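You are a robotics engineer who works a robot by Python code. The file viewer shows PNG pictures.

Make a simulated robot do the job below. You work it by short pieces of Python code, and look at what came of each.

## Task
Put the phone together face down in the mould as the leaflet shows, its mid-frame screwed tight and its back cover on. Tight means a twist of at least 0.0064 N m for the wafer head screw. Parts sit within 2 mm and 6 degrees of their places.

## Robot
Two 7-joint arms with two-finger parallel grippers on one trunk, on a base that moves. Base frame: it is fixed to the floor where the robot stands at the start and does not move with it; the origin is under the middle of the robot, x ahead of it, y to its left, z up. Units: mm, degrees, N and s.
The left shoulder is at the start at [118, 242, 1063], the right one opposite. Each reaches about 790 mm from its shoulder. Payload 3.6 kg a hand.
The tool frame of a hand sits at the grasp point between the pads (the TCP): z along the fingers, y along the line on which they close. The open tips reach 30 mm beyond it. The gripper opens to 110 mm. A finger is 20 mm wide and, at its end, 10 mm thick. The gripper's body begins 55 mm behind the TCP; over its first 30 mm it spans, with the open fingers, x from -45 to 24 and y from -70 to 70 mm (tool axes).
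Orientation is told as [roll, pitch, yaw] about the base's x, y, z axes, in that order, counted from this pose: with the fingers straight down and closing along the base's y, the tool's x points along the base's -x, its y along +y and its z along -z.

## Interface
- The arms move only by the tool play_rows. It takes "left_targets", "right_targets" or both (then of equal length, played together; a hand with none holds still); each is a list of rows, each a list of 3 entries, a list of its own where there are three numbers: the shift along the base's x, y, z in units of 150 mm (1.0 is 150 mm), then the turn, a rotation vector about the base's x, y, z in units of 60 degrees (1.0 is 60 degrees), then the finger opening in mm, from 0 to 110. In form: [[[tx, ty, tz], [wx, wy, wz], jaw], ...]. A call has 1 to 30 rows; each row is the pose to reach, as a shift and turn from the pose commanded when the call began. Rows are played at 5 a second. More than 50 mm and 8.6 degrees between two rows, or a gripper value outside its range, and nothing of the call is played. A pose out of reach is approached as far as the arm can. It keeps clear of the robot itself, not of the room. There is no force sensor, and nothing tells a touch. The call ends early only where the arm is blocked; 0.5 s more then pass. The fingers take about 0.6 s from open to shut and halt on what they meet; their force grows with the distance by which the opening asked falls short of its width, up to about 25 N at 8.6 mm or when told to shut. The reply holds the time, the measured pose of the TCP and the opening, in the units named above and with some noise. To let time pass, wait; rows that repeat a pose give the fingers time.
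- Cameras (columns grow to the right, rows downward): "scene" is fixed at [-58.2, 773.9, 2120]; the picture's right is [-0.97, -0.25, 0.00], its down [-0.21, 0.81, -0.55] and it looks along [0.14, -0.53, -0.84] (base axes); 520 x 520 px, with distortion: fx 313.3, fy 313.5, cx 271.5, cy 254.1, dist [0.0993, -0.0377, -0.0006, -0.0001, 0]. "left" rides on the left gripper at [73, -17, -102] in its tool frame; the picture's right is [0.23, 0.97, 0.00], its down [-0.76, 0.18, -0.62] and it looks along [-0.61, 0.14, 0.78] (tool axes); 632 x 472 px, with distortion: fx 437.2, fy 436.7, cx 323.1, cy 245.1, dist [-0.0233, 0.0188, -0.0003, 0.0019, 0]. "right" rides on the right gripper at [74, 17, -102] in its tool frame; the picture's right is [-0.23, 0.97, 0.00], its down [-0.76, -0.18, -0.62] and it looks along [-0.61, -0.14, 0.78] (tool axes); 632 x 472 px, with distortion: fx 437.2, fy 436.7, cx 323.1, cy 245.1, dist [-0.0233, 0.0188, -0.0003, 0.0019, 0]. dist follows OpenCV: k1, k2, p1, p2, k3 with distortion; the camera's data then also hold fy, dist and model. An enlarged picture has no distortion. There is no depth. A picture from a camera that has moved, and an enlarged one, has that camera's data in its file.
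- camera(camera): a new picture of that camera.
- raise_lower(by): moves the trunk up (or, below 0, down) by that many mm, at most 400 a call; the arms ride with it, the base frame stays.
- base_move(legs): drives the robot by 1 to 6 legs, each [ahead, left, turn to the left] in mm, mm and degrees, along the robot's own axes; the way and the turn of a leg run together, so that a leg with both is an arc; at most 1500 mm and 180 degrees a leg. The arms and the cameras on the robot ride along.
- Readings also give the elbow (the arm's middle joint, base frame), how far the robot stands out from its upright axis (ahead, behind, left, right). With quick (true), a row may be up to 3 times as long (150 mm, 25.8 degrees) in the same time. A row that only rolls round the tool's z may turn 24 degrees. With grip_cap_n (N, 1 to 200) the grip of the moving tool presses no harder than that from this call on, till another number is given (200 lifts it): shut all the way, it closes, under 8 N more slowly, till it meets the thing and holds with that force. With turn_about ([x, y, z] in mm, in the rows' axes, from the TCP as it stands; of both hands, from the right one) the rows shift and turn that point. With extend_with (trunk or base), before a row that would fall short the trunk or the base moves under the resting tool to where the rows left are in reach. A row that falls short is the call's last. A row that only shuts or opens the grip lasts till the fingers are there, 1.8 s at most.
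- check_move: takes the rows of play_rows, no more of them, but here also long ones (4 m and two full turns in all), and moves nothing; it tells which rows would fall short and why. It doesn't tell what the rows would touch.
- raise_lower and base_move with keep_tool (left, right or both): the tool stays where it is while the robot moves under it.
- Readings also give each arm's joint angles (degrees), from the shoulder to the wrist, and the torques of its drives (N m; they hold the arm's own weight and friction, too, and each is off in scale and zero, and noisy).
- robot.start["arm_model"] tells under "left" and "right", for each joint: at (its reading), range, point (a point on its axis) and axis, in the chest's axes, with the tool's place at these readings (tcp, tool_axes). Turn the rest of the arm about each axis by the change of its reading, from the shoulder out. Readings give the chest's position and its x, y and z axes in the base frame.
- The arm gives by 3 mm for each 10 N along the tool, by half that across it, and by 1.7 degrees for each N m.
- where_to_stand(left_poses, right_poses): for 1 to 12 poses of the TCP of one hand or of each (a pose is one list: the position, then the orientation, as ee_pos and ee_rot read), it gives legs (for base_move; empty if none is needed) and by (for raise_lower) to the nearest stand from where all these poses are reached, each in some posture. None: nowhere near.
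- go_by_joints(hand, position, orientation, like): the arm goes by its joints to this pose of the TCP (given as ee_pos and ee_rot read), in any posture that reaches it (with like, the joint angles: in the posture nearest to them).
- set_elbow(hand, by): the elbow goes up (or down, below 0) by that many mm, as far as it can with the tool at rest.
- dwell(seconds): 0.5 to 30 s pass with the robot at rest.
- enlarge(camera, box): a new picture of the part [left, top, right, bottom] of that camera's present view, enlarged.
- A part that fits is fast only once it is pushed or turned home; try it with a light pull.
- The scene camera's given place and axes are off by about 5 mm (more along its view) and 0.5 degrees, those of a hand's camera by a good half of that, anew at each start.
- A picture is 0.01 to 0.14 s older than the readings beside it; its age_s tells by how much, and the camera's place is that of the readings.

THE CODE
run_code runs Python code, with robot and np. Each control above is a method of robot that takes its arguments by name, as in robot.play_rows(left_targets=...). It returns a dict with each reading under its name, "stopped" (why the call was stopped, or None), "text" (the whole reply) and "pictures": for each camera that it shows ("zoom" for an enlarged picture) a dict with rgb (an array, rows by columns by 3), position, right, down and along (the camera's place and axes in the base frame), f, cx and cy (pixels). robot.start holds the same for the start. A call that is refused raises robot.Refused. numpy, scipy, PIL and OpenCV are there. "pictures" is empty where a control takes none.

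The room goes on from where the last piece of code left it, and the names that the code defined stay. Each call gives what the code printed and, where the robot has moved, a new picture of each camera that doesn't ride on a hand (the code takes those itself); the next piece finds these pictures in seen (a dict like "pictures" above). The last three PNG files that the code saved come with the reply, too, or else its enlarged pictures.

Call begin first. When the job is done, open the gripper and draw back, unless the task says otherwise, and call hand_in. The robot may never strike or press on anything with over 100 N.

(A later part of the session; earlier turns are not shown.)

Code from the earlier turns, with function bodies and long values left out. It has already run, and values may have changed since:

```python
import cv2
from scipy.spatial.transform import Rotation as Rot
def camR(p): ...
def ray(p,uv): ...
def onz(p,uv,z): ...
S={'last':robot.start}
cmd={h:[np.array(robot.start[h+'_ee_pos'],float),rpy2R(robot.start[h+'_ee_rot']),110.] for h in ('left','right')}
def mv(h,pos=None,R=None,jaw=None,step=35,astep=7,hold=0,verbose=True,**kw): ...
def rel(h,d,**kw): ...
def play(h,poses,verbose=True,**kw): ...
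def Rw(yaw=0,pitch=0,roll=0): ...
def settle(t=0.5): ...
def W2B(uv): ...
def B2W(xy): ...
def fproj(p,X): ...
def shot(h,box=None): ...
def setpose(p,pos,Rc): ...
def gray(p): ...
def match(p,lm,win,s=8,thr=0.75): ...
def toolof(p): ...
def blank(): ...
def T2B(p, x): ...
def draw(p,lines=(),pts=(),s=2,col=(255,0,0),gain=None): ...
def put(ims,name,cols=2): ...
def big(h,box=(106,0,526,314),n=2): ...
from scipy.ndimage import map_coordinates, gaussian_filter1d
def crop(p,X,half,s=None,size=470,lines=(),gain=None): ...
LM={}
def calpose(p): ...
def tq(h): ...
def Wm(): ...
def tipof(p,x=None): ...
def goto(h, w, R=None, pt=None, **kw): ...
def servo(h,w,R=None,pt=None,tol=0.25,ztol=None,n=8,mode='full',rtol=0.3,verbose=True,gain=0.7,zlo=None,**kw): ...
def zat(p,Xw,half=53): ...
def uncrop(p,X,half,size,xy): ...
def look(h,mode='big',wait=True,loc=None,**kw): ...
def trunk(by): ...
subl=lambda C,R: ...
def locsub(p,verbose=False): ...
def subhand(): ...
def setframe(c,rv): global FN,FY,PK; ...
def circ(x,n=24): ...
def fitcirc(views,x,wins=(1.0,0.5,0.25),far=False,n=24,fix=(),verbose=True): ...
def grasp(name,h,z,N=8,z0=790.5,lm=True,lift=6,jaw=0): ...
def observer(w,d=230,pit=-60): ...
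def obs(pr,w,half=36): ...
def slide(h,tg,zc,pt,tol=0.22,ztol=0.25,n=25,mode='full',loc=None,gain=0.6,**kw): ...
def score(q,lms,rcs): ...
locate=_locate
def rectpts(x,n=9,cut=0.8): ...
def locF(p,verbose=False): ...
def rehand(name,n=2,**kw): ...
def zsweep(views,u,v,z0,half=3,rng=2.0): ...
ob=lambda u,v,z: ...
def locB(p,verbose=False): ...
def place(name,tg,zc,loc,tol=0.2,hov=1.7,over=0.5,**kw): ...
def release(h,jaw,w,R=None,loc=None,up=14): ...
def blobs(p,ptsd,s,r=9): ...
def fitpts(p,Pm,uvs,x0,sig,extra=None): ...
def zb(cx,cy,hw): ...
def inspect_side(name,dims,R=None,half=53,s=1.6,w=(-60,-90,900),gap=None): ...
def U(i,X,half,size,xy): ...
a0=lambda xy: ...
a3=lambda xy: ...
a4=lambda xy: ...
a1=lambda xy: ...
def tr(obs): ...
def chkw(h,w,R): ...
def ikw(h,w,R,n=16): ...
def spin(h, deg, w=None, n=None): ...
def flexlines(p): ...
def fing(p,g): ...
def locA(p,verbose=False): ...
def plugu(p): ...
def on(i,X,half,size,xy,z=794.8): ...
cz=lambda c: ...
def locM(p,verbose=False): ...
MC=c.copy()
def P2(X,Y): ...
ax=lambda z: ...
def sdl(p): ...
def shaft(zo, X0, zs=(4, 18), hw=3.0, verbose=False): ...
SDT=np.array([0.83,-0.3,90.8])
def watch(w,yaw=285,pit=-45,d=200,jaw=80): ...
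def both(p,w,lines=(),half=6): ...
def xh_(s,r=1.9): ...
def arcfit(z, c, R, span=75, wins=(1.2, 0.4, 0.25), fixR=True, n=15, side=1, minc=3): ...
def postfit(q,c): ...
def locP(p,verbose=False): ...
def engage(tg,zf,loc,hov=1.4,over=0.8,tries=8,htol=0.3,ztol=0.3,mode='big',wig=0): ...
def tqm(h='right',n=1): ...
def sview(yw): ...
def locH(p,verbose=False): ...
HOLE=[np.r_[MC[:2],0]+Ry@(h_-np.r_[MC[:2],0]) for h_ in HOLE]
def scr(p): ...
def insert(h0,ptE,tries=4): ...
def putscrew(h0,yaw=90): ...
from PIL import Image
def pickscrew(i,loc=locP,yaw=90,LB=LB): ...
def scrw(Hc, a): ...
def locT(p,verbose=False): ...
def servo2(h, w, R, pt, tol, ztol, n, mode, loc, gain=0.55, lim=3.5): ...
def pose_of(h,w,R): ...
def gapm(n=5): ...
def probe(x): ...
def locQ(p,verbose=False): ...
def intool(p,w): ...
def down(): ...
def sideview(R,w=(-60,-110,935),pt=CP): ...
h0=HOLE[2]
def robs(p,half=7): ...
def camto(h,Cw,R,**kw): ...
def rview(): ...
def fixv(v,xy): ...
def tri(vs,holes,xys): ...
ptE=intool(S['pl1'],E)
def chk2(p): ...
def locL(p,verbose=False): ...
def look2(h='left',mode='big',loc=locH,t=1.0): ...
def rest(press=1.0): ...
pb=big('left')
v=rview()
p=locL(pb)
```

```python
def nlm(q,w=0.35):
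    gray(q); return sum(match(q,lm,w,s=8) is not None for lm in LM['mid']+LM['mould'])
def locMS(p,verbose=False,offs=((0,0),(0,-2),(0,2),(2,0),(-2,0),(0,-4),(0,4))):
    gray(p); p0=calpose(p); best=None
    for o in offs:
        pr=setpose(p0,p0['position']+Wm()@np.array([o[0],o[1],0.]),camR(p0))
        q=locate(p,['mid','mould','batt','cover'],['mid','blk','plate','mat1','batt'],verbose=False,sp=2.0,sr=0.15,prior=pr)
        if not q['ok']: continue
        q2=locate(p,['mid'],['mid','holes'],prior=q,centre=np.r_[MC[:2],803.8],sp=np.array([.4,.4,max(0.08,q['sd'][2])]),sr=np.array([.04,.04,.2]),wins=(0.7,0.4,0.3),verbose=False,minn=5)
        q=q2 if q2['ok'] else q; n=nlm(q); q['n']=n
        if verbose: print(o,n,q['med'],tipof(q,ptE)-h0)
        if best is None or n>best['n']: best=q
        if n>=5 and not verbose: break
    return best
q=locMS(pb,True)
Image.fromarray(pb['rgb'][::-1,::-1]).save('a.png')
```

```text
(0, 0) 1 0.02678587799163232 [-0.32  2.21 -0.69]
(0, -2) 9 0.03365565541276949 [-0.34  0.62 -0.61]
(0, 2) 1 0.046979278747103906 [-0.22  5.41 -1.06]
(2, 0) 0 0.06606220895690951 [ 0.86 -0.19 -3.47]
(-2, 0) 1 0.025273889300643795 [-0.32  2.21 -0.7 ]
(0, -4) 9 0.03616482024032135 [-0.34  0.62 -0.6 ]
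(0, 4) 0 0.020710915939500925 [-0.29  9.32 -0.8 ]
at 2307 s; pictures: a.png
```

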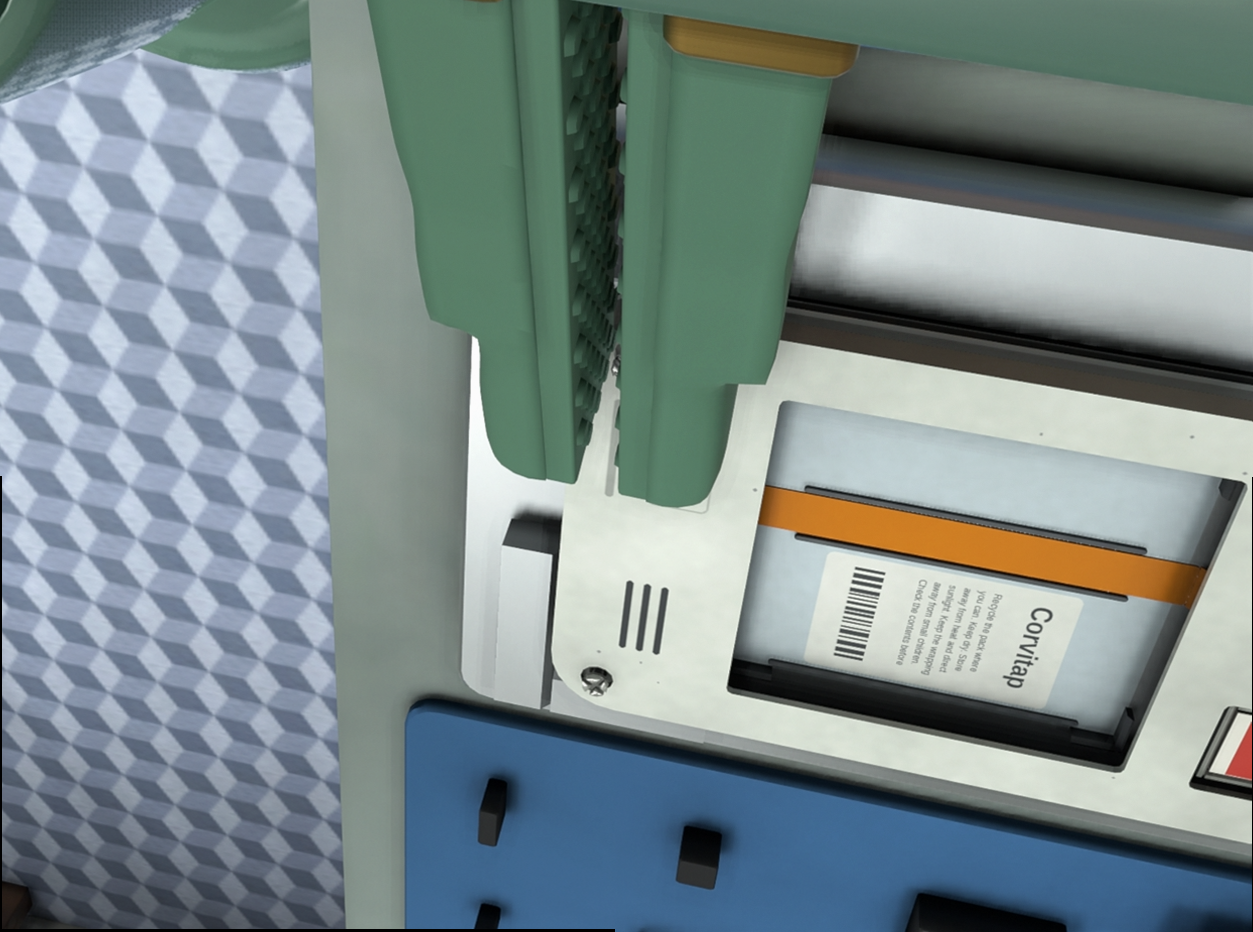

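```python
p=q
for k in range(12):
    e=(h0-tipof(p,ptE)); 
    if np.hypot(*e[:2])<0.25 and e[2]>0.5: break
    dz=-0.3 if e[2]<0.5 else 0
    d=np.r_[e[:2]*0.8,dz]
    rel('left',Wm()@d,verbose=False); p=look2(loc=locMS); print(k,p['n'],tipof(p,ptE)-h0,tq('left')[:4])
put(chk2(p),'a.png',cols=2)
```

```text
0 9 [-0.33  0.6  -0.66] [8.3  3.36 4.86 2.99]
1 9 [-0.2  -0.22 -0.61] [8.54 3.21 5.17 3.36]
2 9 [-0.22 -0.22 -0.62] [8.51 3.15 5.   3.28]
3 8 [-0.01 -0.18 -0.67] [8.94 3.45 5.36 3.19]
end [-0.01 -0.18 -0.67] axis [-0.02  0.05 -1.  ] 3.3
at 2312 s; pictures: scene, a.png
```

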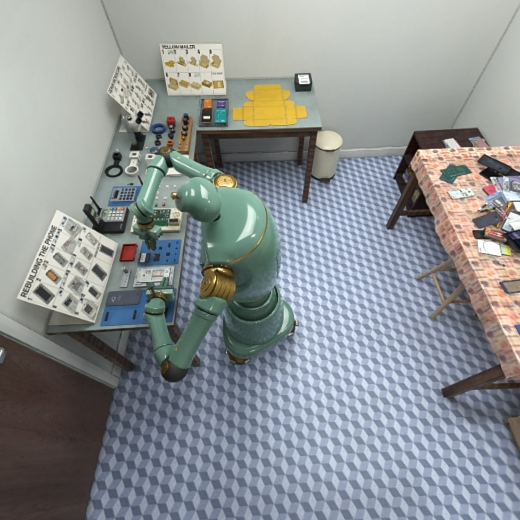

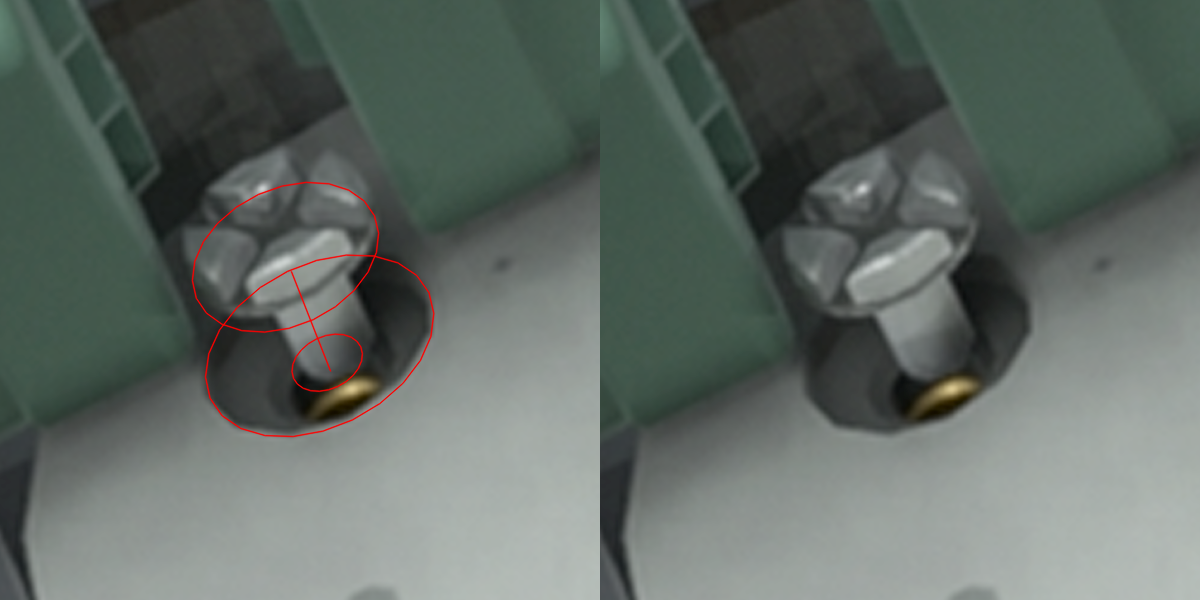

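```python
mv('left',cmd['left'][0]+[0,0,-0.4],jaw=8,verbose=False,grip_cap_n=200); p=look2(loc=locMS); put(chk2(p)[1:],'a.png',cols=1)
```

```text
end [-0.42  0.02 -1.09] axis [-0.03  0.05 -1.  ] 9.1
at 2315 s; pictures: scene, a.png
```

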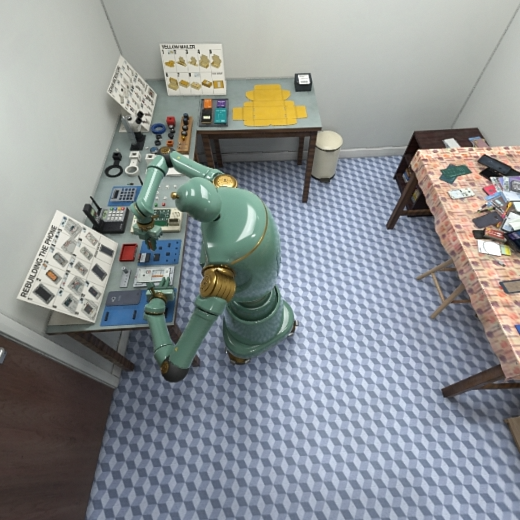

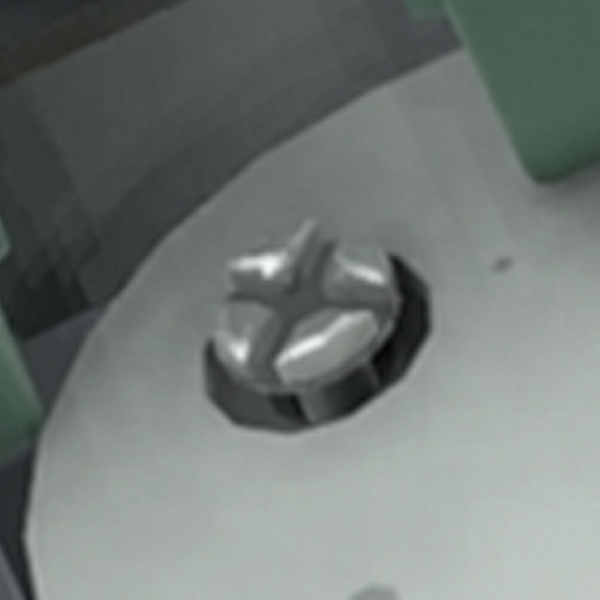

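```python
rel('left',[0,0,25],step=40,verbose=False)
goto('left',[-65,80,900],Rw(90,30),verbose=False)
goto('left',[-60,160,940],Rw(150,0),verbose=False,jaw=30)
print(S['last']['left_joint angles'])
pr=look('right','big',loc=locMS); ims=[]
for hh in HOLE:
    z=zat(pr,hh,53); ims.append(crop(z,hh,5,size=400,gain=0.8,lines=[circ(np.r_[hh,2.37])]+xh_(hh+[0,0,1.14],0.5)))
put(ims,'a.png',cols=4); print(S['last']['right_joint angles'])
```

```text
[115.5, 45.8, -96.9, 129.7, -113.3, 103.5, 22.1]
[109.6, 38.1, -99.0, 120.3, 113.5, -81.2, 34.1]
at 2320 s; pictures: scene, a.png
```

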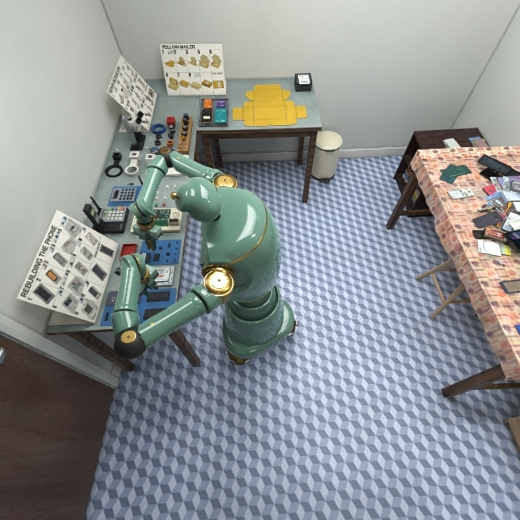

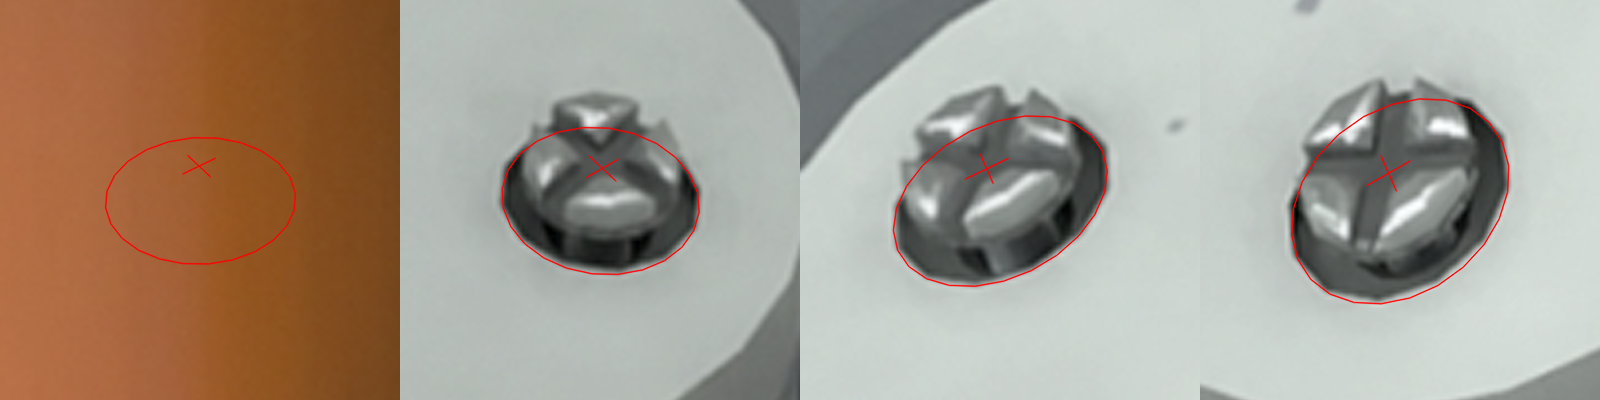

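```python
print([ (j['range']) for j in robot.start['arm_model']['right']['joints']] if 'joints' in robot.start['arm_model']['right'] else robot.start['arm_model']['right'])
h3=HOLE[3]
goto('right',[h3[0],h3[1],840],Rw(90),pt=SDT,verbose=False,step=25)
p=look('right','big',loc=locMS); print(p['n'],tipof(p,SDT),S['last']['right_joint angles'])
z=zat(p,tipof(p,SDT),53); put([crop(z,tipof(p,SDT),6,size=600,gain=0.8,lines=[B2W(l) for l in sdl(p)])],'a.png',cols=1)
```

```text
{'at': [120.67, 18.23, -72.41, 122.37, -109.72, 125.09, -115.35], 'range': [[-66.0, 170.0], [-23.0, 147.0], [-147.0, 147.0], [2.0, 144.0], [-164.0, 164.0], [-164.0, 164.0], [-172.0, 172.0]], 'point': [[19.4, -173.8, 0.1], [19.4, -241.9, 0.1], [95.8, -271.2, 45.5], [277.1, -313.1, 163.4], [266.5, -220.7, 189.9], [197.7, -38.2, 207.3], [212.8, -38.2, 154.4]], 'axis': [[0.0, -1.0, -0.0001], [0.5106, 0.0001, -0.8598], [0.8167, -0.3129, 0.4849], [-0.568, -0.2871, 0.7714], [-0.3511, 0.9322, 0.0885], [-0.6164, 0.3704, -0.6949], [0.2731, 0.0001, -0.962]], 'slides': [False, False, False, False, False, False, False], 'tcp': [249.6, -38.2, 24.5], 'tool_axes': [[-0.962, -0.0004, -0.2731], [-0.0005, 1.0, 0.0], [0.2731, 0.0001, -0.962]]}
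10 [-67.59 -24.35 842.01] [115.1, 17.4, -102.3, 116.6, 125.2, -92.3, 33.1]
at 2322 s; pictures: scene, a.png
```

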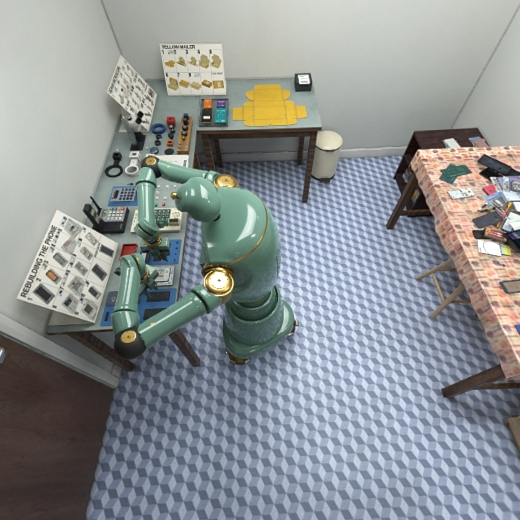

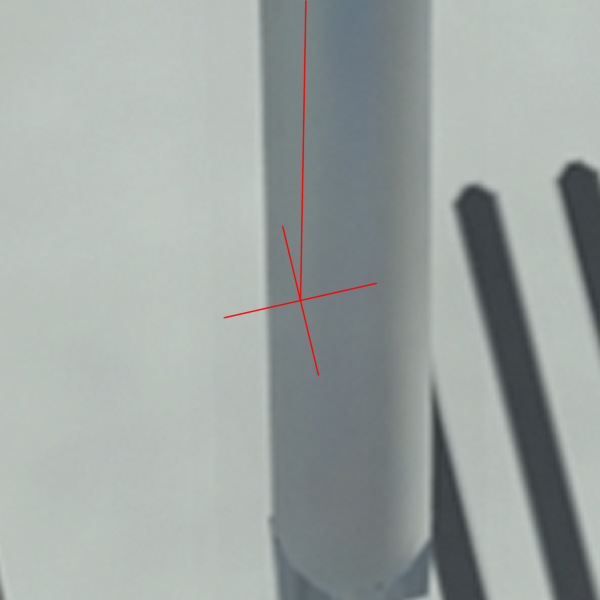

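```python
goto('right',[h3[0],h3[1],830],Rw(180),pt=SDT,verbose=False)
po=watch(h3+[0,0,8],yaw=280,pit=-45,d=215)
p=look('right','big',loc=locMS); print(p['n'],tipof(p,SDT),S['last']['right_joint angles'],S['last']['left_joint angles'])
po=look('left','full',loc=locMS); print(po['n'],B2W(po['position'])); S['po']=po
draw(po,sdl(p),'a.png') if False else None
X=tipof(p,SDT+[4,0,0]); zo=zat(po,X+[0,0,10],53); z=zat(p,X,53)
put([crop(z,X,8,size=600,gain=0.8,lines=[B2W(l) for l in sdl(p)]),crop(zo,X+[0,0,10],20,size=600,gain=0.8,lines=[B2W(l) for l in sdl(p)])],'a.png',cols=2)
Image.fromarray(po['rgb'][::-1,::-1]).save('b.png'); Image.fromarray(p['rgb'][::-1,::-1]).save('c.png')
```

```text
left tips [-79.49  26.26 840.48]
17 [-67.33 -25.47 833.75] [99.6, 19.0, -89.0, 117.0, 124.1, -111.5, -47.1] [56.7, 48.1, -70.5, 134.5, -139.4, 62.7, 163.6]
5 [-120.36  169.49  877.65]
at 2332 s; pictures: scene, a.png, b.png, c.png
```

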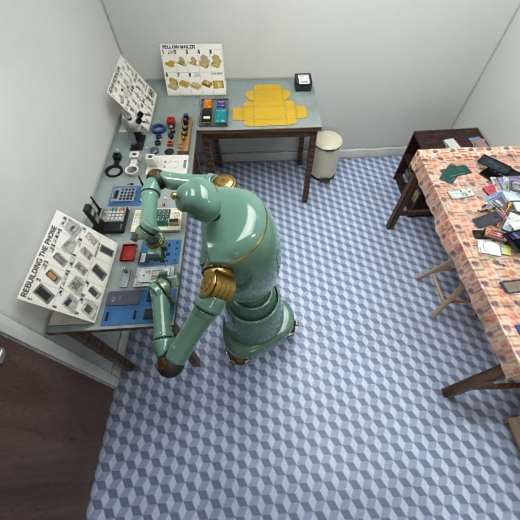

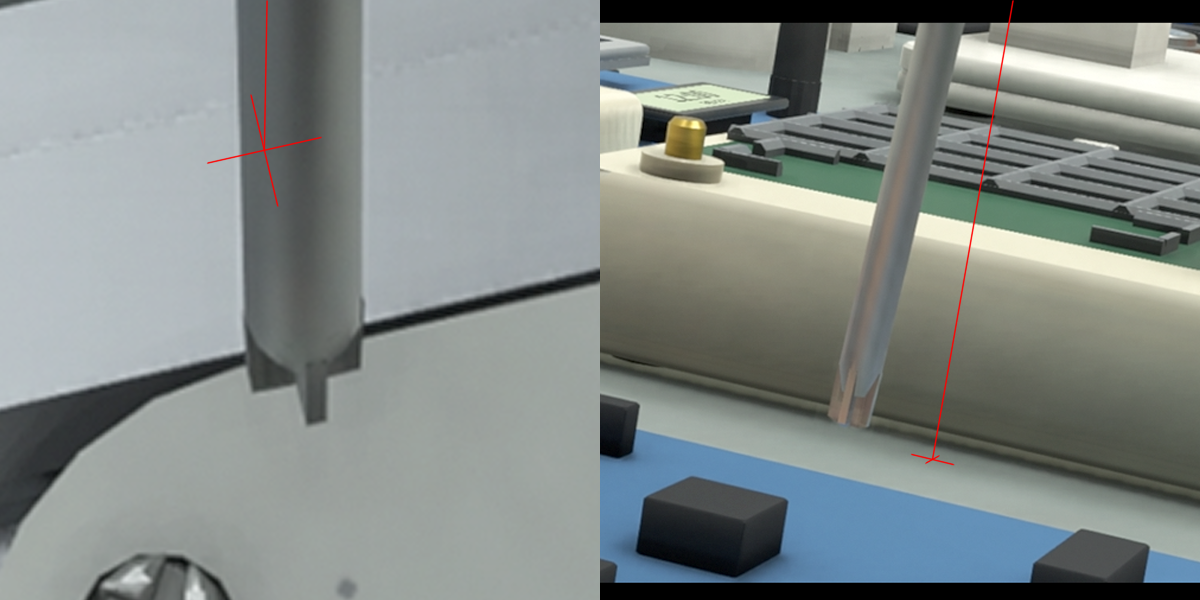

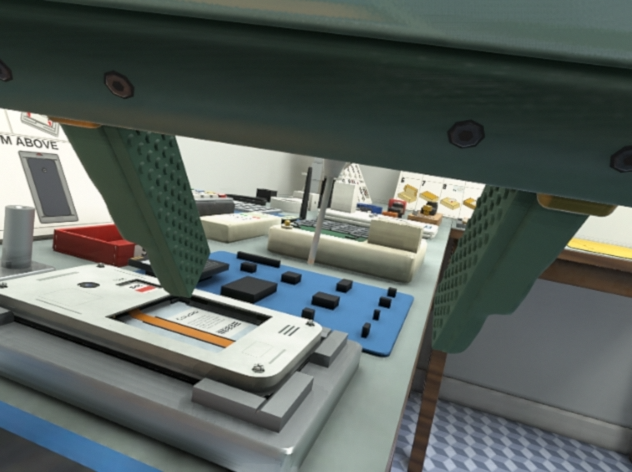

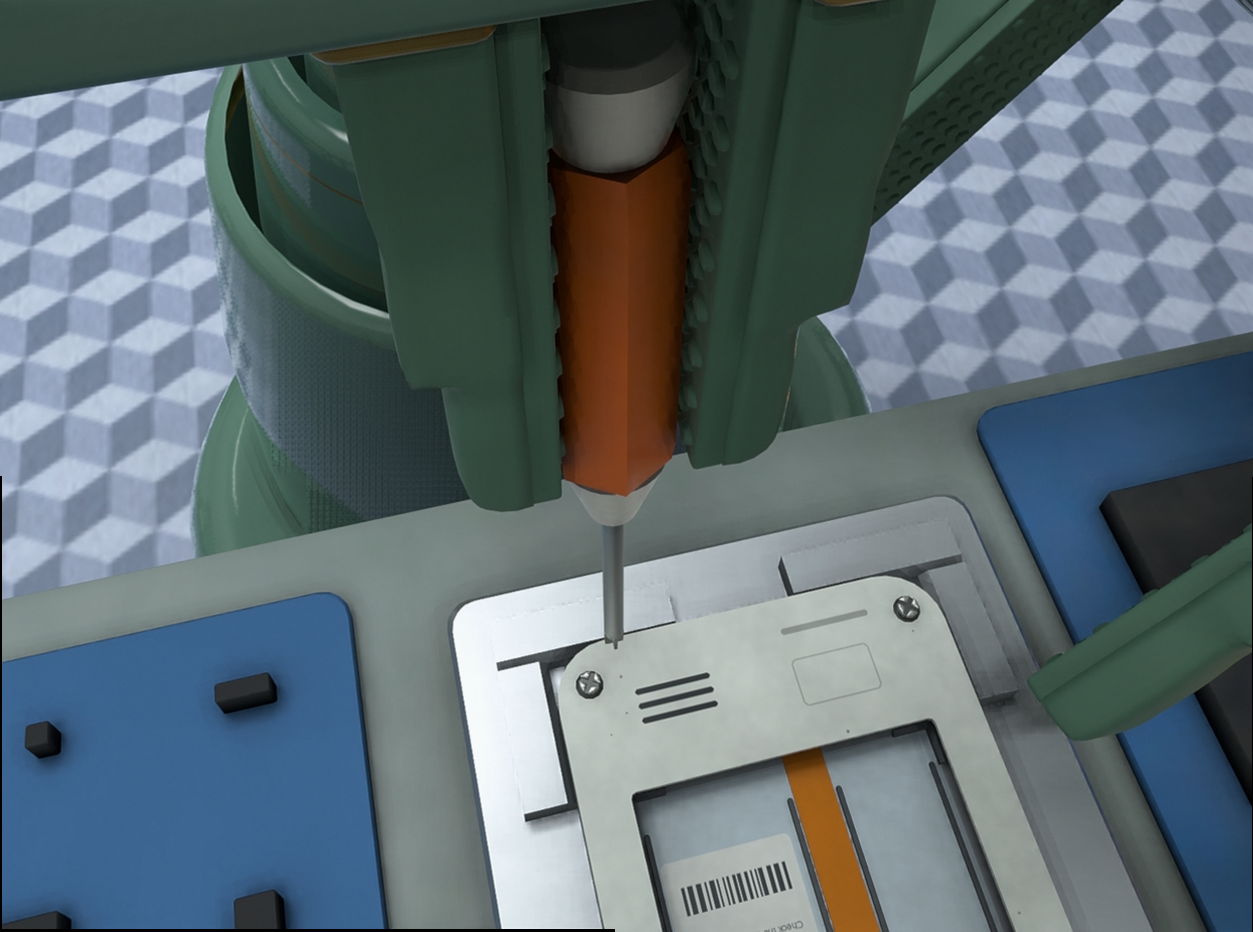

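```python
def triang(rays):
    A=np.zeros((3,3)); b=np.zeros(3)
    for o,d in rays:
        d=d/np.linalg.norm(d); M=np.eye(3)-np.outer(d,d); A+=M; b+=M@o
    x=np.linalg.solve(A,b); return x,[np.linalg.norm(np.cross(x-o,d/np.linalg.norm(d))) for o,d in rays]
x,er=triang([ray(z,uncrop(z,X,8,600,(305,369))),ray(zo,uncrop(zo,X+[0,0,10],20,600,(250,423)))]); print(B2W(x),er)
tp,tR=toolof(p); SDT=tR.T@(x-tp); print(SDT)
# axis: planes through each camera and the shaft's image line
def pl(v,Xc,half,a,b): return np.cross(ray(v,uncrop(v,Xc,half,600,a))[1],ray(v,uncrop(v,Xc,half,600,b))[1])
n1=pl(z,X,8,(300,0),(303,320)); n2=pl(zo,X+[0,0,10],20,(340,23),(250,423)); ax=np.cross(n1,n2); ax/=np.linalg.norm(ax); ax*=-np.sign(ax[2]); SDA=tR.T@ax; print(SDA,np.degrees(SDA[:2]))
def Rs(yaw):
    ax_=np.cross(SDA,[0,0,1.]); return Rw(yaw)@Rot.from_rotvec(ax_/np.linalg.norm(ax_)*np.arccos(SDA[2])).as_matrix()
print(Rs(180)@SDA)
def sdl(p): return [T2B(p,SDT+np.array(a,float)) for a in ([[0,0,0],-30*SDA],[[-1.42,0,0],[1.42,0,0]],[[0,-1.42,0],[0,1.42,0]])]
goto('right',[h3[0]+2,h3[1]-3,812],Rs(180),pt=SDT,verbose=False)
p=servo('right',[h3[0],h3[1],808.5],Rs(180),pt=SDT,tol=0.6,ztol=0.8,mode='big',loc=locMS,n=5)
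po=look('left','big',loc=locMS); print(po['n']); S['po']=po
Xc=h3+[0,0,3]; z=zat(p,Xc,53); zo=zat(po,Xc,53); L=[B2W(l) for l in sdl(p)]+[circ(np.r_[h3,2.37])]
put([crop(z,Xc,7,size=600,gain=0.8,lines=L),crop(zo,Xc,7,size=600,gain=0.8,lines=L)],'a.png',cols=2)
```

```text
[-61.22 -25.85 834.81] [np.float64(0.03760699272846176), np.float64(0.037606992728467944)]
[ 6.95  0.07 89.8 ]
[ 0.05 -0.    1.  ] [ 2.96 -0.16]
[ 0.  0. -1.]
servo right it 3 at [-64.92 -29.04 808.87] err [ 0.14 -0.02  0.37] rot err [-0.03  0.16 -0.1 ] sd [0.05 0.06 0.13] OK
8
at 2336 s; pictures: scene, a.png
```

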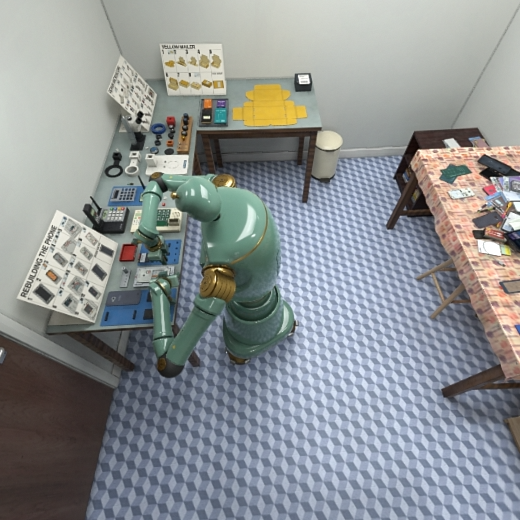

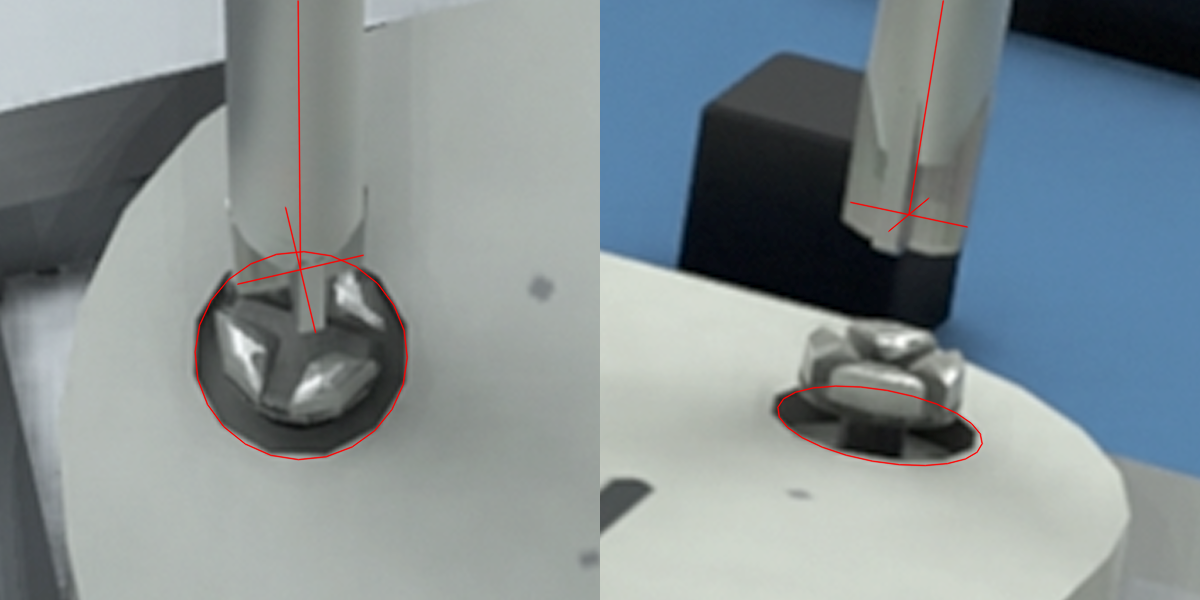

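```python
x,er=triang([ray(z,uncrop(z,Xc,7,600,(299,270))),ray(zo,uncrop(zo,Xc,7,600,(305,237)))]); tp,tR=toolof(p); SDT=tR.T@(x-tp); print(SDT,er)
YAW={'v':180.}
def turn(y1,d=(0,0,0),astep=8.0):
    y0=YAW['v']; c0=cmd['right'][0]+cmd['right'][1]@SDT; R0=cmd['right'][1]; n=max(1,int(np.ceil(abs(y1-y0)/astep))); d=Wm()@np.array(d,float); rows=[]
    for i in range(1,n+1):
        R=Rot.from_euler('z',(y1-y0)*i/n,degrees=True).as_matrix()@R0; rows.append((c0+d*i/n-R@SDT,R,None))
    rows=[(a,b,cmd['right'][2]) for a,b,_ in rows]
    r=play('right',rows,False); YAW['v']=y1; return r
rel('right',[0,0,3],verbose=False)
po=watch(h3+[0,0,5],yaw=280,pit=-45,d=240)
def state(tag=''):
    p=look('right','big',loc=locMS); t=tipof(p,SDT); a=Wm().T@toolof(p)[1]@SDA; c=B2W(cmd['right'][0]+cmd['right'][1]@SDT)
    print(tag,YAW['v'],'n',p['n'],'tip',t,'tip-cmd',t-c,'tilt',np.degrees(a[:2]),np.round(S['last']['right_joint angles']).astype(int).tolist()); return p
turn(240)
for rep in range(2):
    state()
    for y in (195,150,105,60,15,-30):
        turn(y); state()
    turn(240)
state(); blank()
```

```text
[ 6.88  0.02 90.29] [np.float64(0.08306153105236237), np.float64(0.08306153105241523)]
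left tips [-86.02  48.97 845.65]
 240 n 6 tip [-65.23 -28.92 810.99] tip-cmd [-2.66  4.1   4.36] tilt [-0.   -0.34] [89, 18, -82, 115, 126, -126, -101]
 195 n 14 tip [-64.7  -29.64 811.66] tip-cmd [-2.14  3.38  5.03] tilt [-0.15 -0.28] [94, 19, -88, 114, 124, -114, -64]
 150 n 15 tip [-65.14 -29.03 811.07] tip-cmd [-2.58  3.99  4.43] tilt [-0.26  0.26] [100, 20, -94, 115, 122, -103, -25]
 105 n 5 tip [-64.29 -27.92 810.09] tip-cmd [-1.73  5.1   3.45] tilt [0.12 0.28] [106, 21, -99, 117, 118, -93, 18]
 60 n 8 tip [-65.24 -28.91 810.24] tip-cmd [-2.68  4.11  3.61] tilt [0.2  0.01] [112, 20, -105, 119, 116, -86, 62]
 15 n 15 tip [-64.26 -28.69 811.07] tip-cmd [-1.69  4.33  4.43] tilt [0.1 0. ] [119, 16, -112, 118, 116, -79, 105]
 -30 n 12 tip [-64.   -29.66 811.84] tip-cmd [-1.43  3.36  5.2 ] tilt [ 0.22 -0.45] [125, 12, -118, 117, 118, -73, 147]
 240 n 6 tip [-65.29 -30.46 810.2 ] tip-cmd [-2.72  2.56  3.56] tilt [-0.11 -0.43] [89, 18, -83, 115, 126, -125, -102]
 195 n 14 tip [-65.61 -30.02 812.13] tip-cmd [-3.04  3.    5.49] tilt [-0.3  -0.33] [95, 19, -88, 114, 124, -114, -64]
 150 n 13 tip [-65.59 -29.24 811.12] tip-cmd [-3.02  3.78  4.48] tilt [-0.28  0.1 ] [100, 20, -93, 115, 121, -103, -25]
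 105 n 4 tip [-65.22 -28.84 810.55] tip-cmd [-2.66  4.18  3.91] tilt [0.14 0.1 ] [106, 21, -100, 117, 118, -93, 18]
 60 n 9 tip [-65.21 -29.29 810.48] tip-cmd [-2.64  3.73  3.84] tilt [ 0.13 -0.07] [112, 19, -106, 118, 116, -86, 62]
 15 n 15 tip [-63.99 -27.87 811.15] tip-cmd [-1.42  5.15  4.51] tilt [ 0.39 -0.01] [119, 16, -112, 118, 115, -79, 106]
 -30 n 12 tip [-64.66 -29.47 810.84] tip-cmd [-2.09  3.55  4.21] tilt [ 0.2  -0.38] [125, 12, -118, 118, 119, -73, 148]
 240 n 7 tip [-64.92 -29.32 810.83] tip-cmd [-2.35  3.7   4.2 ] tilt [-0.32 -0.51] [90, 18, -83, 114, 126, -125, -102]
at 2384 s; pictures: scene, z.png
```

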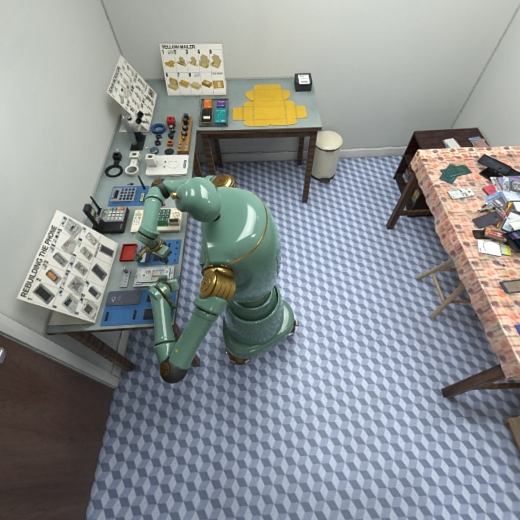

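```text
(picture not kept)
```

```python
OFS={'v':np.array([-2.4,3.8,4.3])}
def cmdtip(): return B2W(cmd['right'][0]+cmd['right'][1]@SDT)
def tipto(w,**kw): return rel('right',Wm()@(np.array(w,float)-OFS['v']-cmdtip()),verbose=False,**kw)
def pics(p,hh,zc=1.5,half=5.5,size=520,lines=True):
    Xc=hh+[0,0,zc]; z=zat(p,Xc,53); zo=zat(S['po'],Xc,53); S['zz']=(z,zo,Xc,half,size); L=[B2W(l) for l in sdl(p)[1:]]+[circ(np.r_[hh,2.37])] if lines else []
    return [crop(z,Xc,half,size=size,gain=0.8,lines=L),crop(zo,Xc,half,size=size,gain=0.8,lines=L)]
def setobs(hh):
    po=look('left','big',loc=locMS); zo=zat(po,hh,53); S['po']=po; print('observer',po['n'],B2W(po['position'])); return po
setobs(h3)
turn(246); tipto([h3[0],h3[1],809.5]); p=state()
Xc=h3+[0,0,1.2]; z=zat(p,Xc,53)
def crossl(c,yaw,r=1.8): 
    a=np.radians(yaw); e=np.array([np.cos(a),np.sin(a),0]); f=np.array([-e[1],e[0],0]); return [np.array([c-r*e+s*f,c+r*e+s*f]) for s in (-.42,.42)]+[np.array([c-r*f+s*e,c+r*f+s*e]) for s in (-.42,.42)]
put([crop(z,Xc,4,size=520,gain=0.8,lines=crossl(Xc,246))]+pics(p,h3),'a.png',cols=3)
```

```text
observer 5 [-126.63  195.15  885.67]
 246 n 5 tip [-65.16 -29.15 809.2 ] tip-cmd [-2.49  3.67  4.  ] tilt [ 0.05 -0.52] [89, 18, -83, 115, 126, -126, -107]
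at 2386 s; pictures: scene, a.png
```

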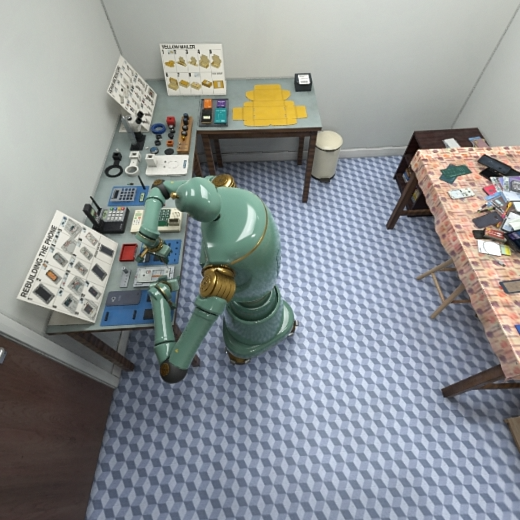

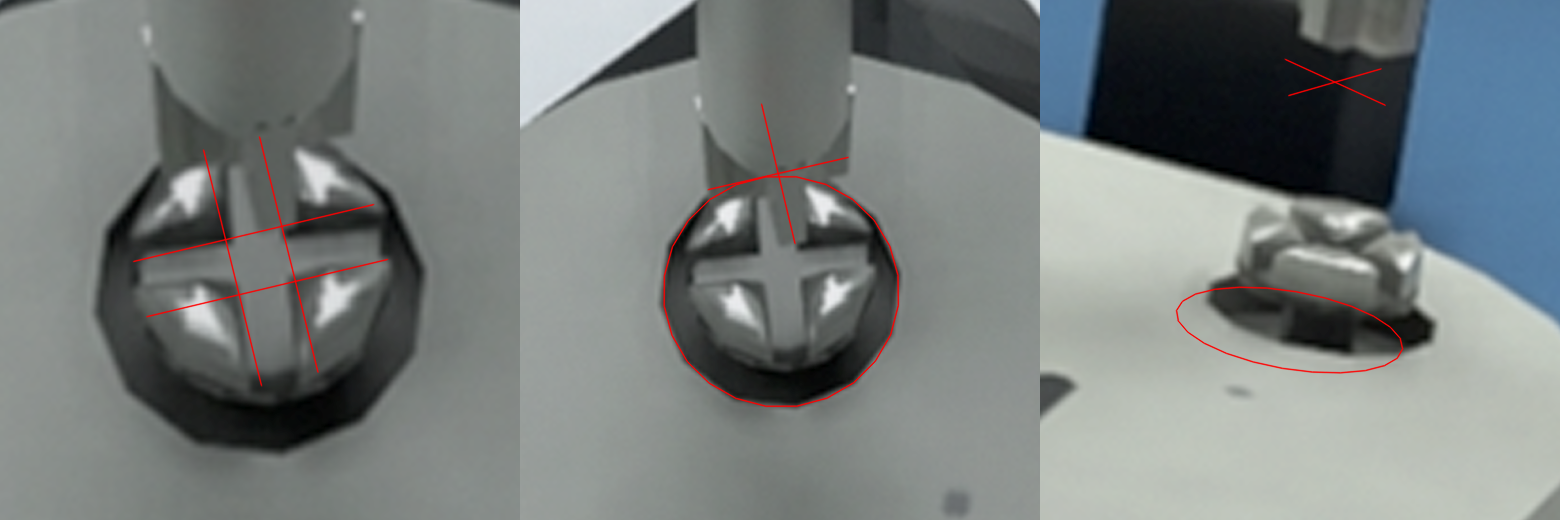

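```python
def pics(p,hh,zc=1.5,half=5.5,size=520,lines=True):
    S['po']=look('left','big',loc=locMS,wait=False)
    Xc=hh+[0,0,zc]; z=zat(p,Xc,53); zo=zat(S['po'],Xc,53); S['zz']=(z,zo,Xc,half,size); L=[B2W(l) for l in sdl(p)[1:]]+[circ(np.r_[hh,2.37])] if lines else []
    return [crop(z,Xc,half,size=size,gain=0.8,lines=L),crop(zo,Xc,half,size=size,gain=0.8,lines=L)]
def rlook(): return look('right','big',loc=locMS)
def eng(hh,zf,over=0.6,tries=10,verbose=True):
    tg=np.r_[hh[:2],zf]; offs=[]
    for k in range(2):
        tipto(tg+[0,0,2.2+0.2*k]); p=rlook(); offs.append(tipof(p,SDT)-cmdtip()); OFS['v']=0.6*OFS['v']+0.4*offs[-1]
    adj=np.zeros(3)
    for k in range(tries):
        tipto(tg+[0,0,-over]+adj+[0,0,0.01*(k%2)]); p=rlook(); e=tipof(p,SDT)-tg
        if verbose: print('  eng',k,'n',p['n'],e,adj)
        p['done']=e[2]<0.25 and np.hypot(*e[:2])<0.55
        if p['done']: return p
        if np.hypot(*e[:2])>1.3: tipto(tg+[0,0,2.2]); adj[:]=0; continue
        adj[:2]=np.clip(0.5*adj[:2]-0.7*e[:2],-0.8,0.8)
    return p
turn(239); p=eng(h3,805.1); put(pics(p,h3),'a.png',cols=2)
```

```text
eng 0 n 9 [ 0.71 -0.42 -0.19] [0. 0. 0.]
  eng 1 n 8 [ 0.38 -0.26  0.07] [-0.5   0.29  0.  ]
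at 2391 s; pictures: scene, a.png
```

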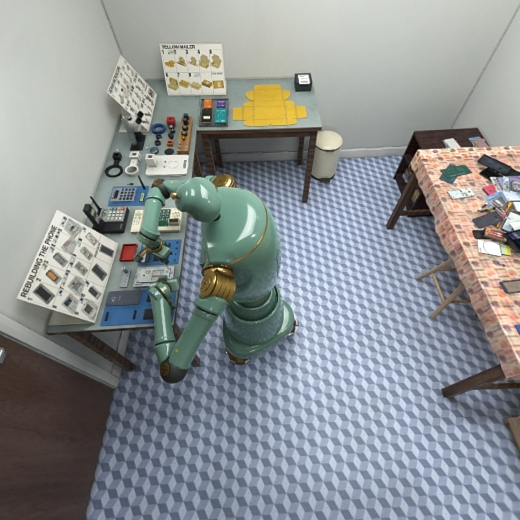

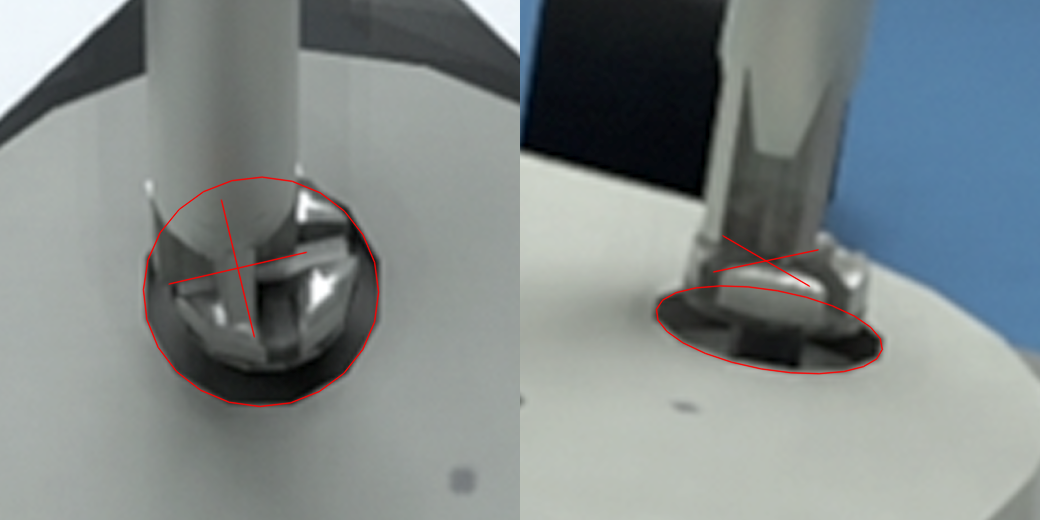

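```python
pE=p
tipto([h3[0],h3[1],808.3]); turn(195); p=state(); pR=p
ims=pics(p,h3,zc=3,half=6.5,size=600); put(ims,'a.png',cols=2)
def hcrop(p,pt,half): return crop(p,tipof(p,np.array(pt,float)),half,size=400,gain=0.8,lines=[B2W(T2B(p,np.array(pt,float)+np.array(a))) for a in ([[0,-2,0],[0,2,0]],[[0,0,-2],[0,0,2]])])
put([hcrop(q_,pt,12) for q_ in (pE,pR) for pt in ([10,0,-5],[11,0,33],SDT)],'b.png',cols=3)
```

```text
195 n 13 tip [-65.76 -29.3  808.61] tip-cmd [-2.74  3.09  4.2 ] tilt [-0.7  -0.12] [95, 19, -89, 114, 124, -113, -64]
at 2393 s; pictures: scene, a.png, b.png
```

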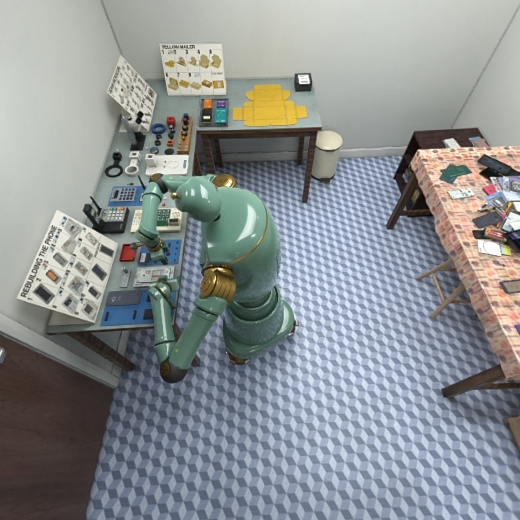

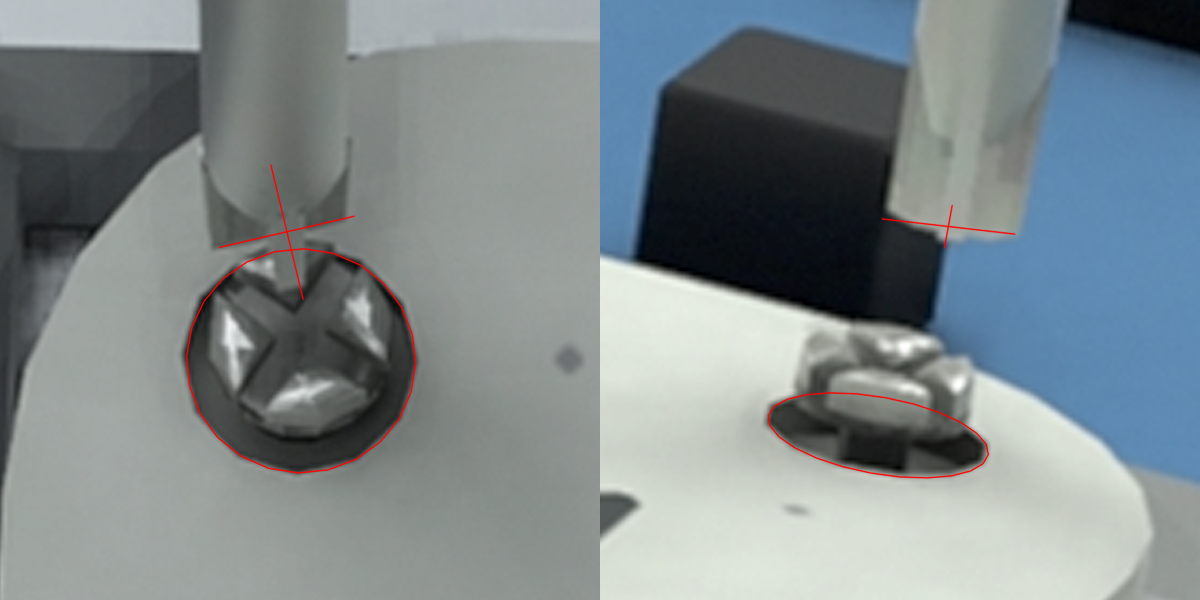

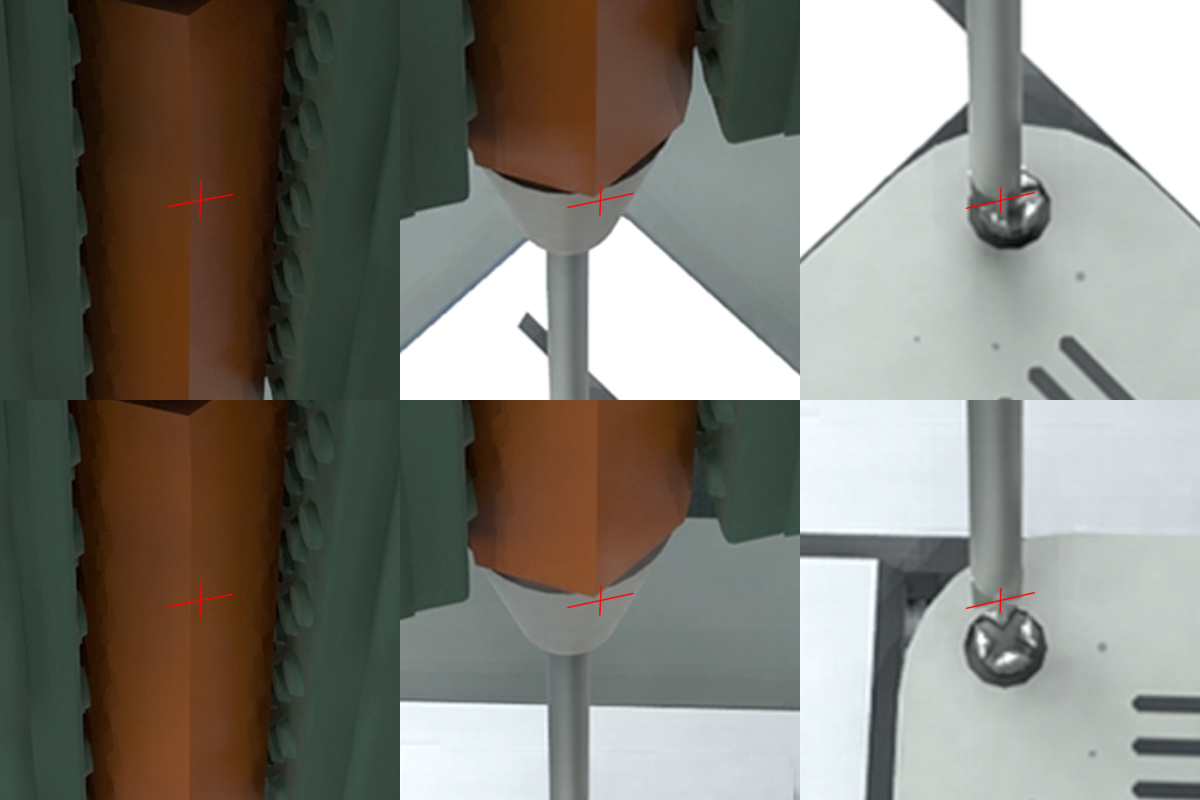

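```python
def shaft2(zo,X0,zs=(4,13),hw=3.0):
    im=zo['rgb'].astype(np.float32); c=np.array(zo['position']); d=X0-c; d/=np.linalg.norm(d); a=np.cross(d,[0,0,1.]); a/=np.linalg.norm(a); up=np.array([0,0,1.])
    ss=np.arange(-hw,hw,0.02); Z=np.linspace(*zs,40); uv=fproj(zo,X0+Z[:,None,None]*up+ss[None,:,None]*a).astype(np.float32)
    I=cv2.remap(im,uv[...,0],uv[...,1],cv2.INTER_CUBIC,borderMode=cv2.BORDER_REPLICATE); G=np.linalg.norm(gaussian_filter1d(I,2.0,axis=1,order=1),axis=2); G=np.sqrt(G)
    best=(-1,)
    for sl in np.radians(np.arange(-1.2,1.21,0.3)):
        pr_=np.mean([np.interp(ss+sl*z_,ss,g) for z_,g in zip(Z,G)],0)
        for k in range(145,153):
            s=pr_[:-k]*pr_[k:]; i=s.argmax()
            if s[i]>best[0]: best=(s[i],(ss[i]+ss[i+k])/2,sl,k*0.02)
    return a,best[1],best
def tipmeas(p,po=None,verbose=False):
    # true tip (W) from the shaft's outline in both cameras; height from the hand's pose
    t=tipof(p,SDT); X0=W2B(t); A=[];b=[]
    po=look('left','big',loc=locMS,wait=False) if po is None else po; S['po']=po
    for v in (p,po):
        a,o,bst=shaft2(zat(v,t+[0,0,6],53),X0); A.append((Wm().T@a)[:2]); b.append(o)
        if verbose: print(np.round(bst,2),A[-1])
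    A=np.array(A+[[0.15,0],[0,0.15]]); d=np.linalg.lstsq(A,np.r_[b,0,0],rcond=None)[0]; return t+np.r_[d,0],d
t,d=tipmeas(p,verbose=True); print(t,d); tp,tR=toolof(p); SDT=tR.T@(W2B(t)-tp); print(SDT)
def eng(hh,zf,over=0.6,tries=10,verbose=True,tol=0.3):
    global SDT
    tg=np.r_[hh[:2],zf]
    for k in range(2):
        tipto(tg+[0,0,2.2+0.2*k]); p=rlook(); OFS['v']=0.65*OFS['v']+0.35*(tipof(p,SDT)-cmdtip())
    t,d=tipmeas(p)
    if np.hypot(*d)<1.5: tp,tR=toolof(p); SDT=tR.T@(W2B(t)-tp)
    if verbose: print('  tip moved',d,'SDT',SDT,'OFS',OFS['v'])
    adj=np.zeros(3)
    for k in range(tries):
        tipto(tg+[0,0,-over]+adj+[0,0,0.01*(k%2)]); p=rlook(); t,d=tipmeas(p); e=t-tg
        if verbose: print('  eng',k,'n',p['n'],e,'flex',d,'adj',adj)
        p['done']=e[2]<0.3 and np.hypot(*e[:2])<tol
        if p['done']: return p
        if np.hypot(*e[:2])>1.3: tipto(tg+[0,0,2.2]); adj[:]=0; continue
        adj[:2]=np.clip(0.5*adj[:2]-0.8*e[:2],-0.9,0.9)
    return p
turn(239); p=eng(h3,805.1); put(pics(p,h3),'a.png',cols=2)
```

```text
[ 9.16 -0.26  0.01  2.92] [-0.04  1.  ]
[12.91  0.12  0.01  3.04] [-0.96 -0.26]
[-65.81 -29.56 808.61] [-0.05 -0.26]
[ 6.76  0.25 90.3 ]
  tip moved [-0.06  0.01] SDT [ 6.73  0.2  90.3 ] OFS [-1.6   3.55  4.3 ]
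  eng 0 n 9 [0.12 0.27 0.34] flex [0.04 0.05] adj [0. 0. 0.]
  eng 1 n 9 [-0.37  0.14  0.24] flex [0.13 0.02] adj [-0.1  -0.22  0.  ]
  eng 2 n 9 [ 0.08  0.22 -0.35] flex [0.1  0.16] adj [ 0.25 -0.22  0.  ]
at 2400 s; pictures: scene, a.png
```

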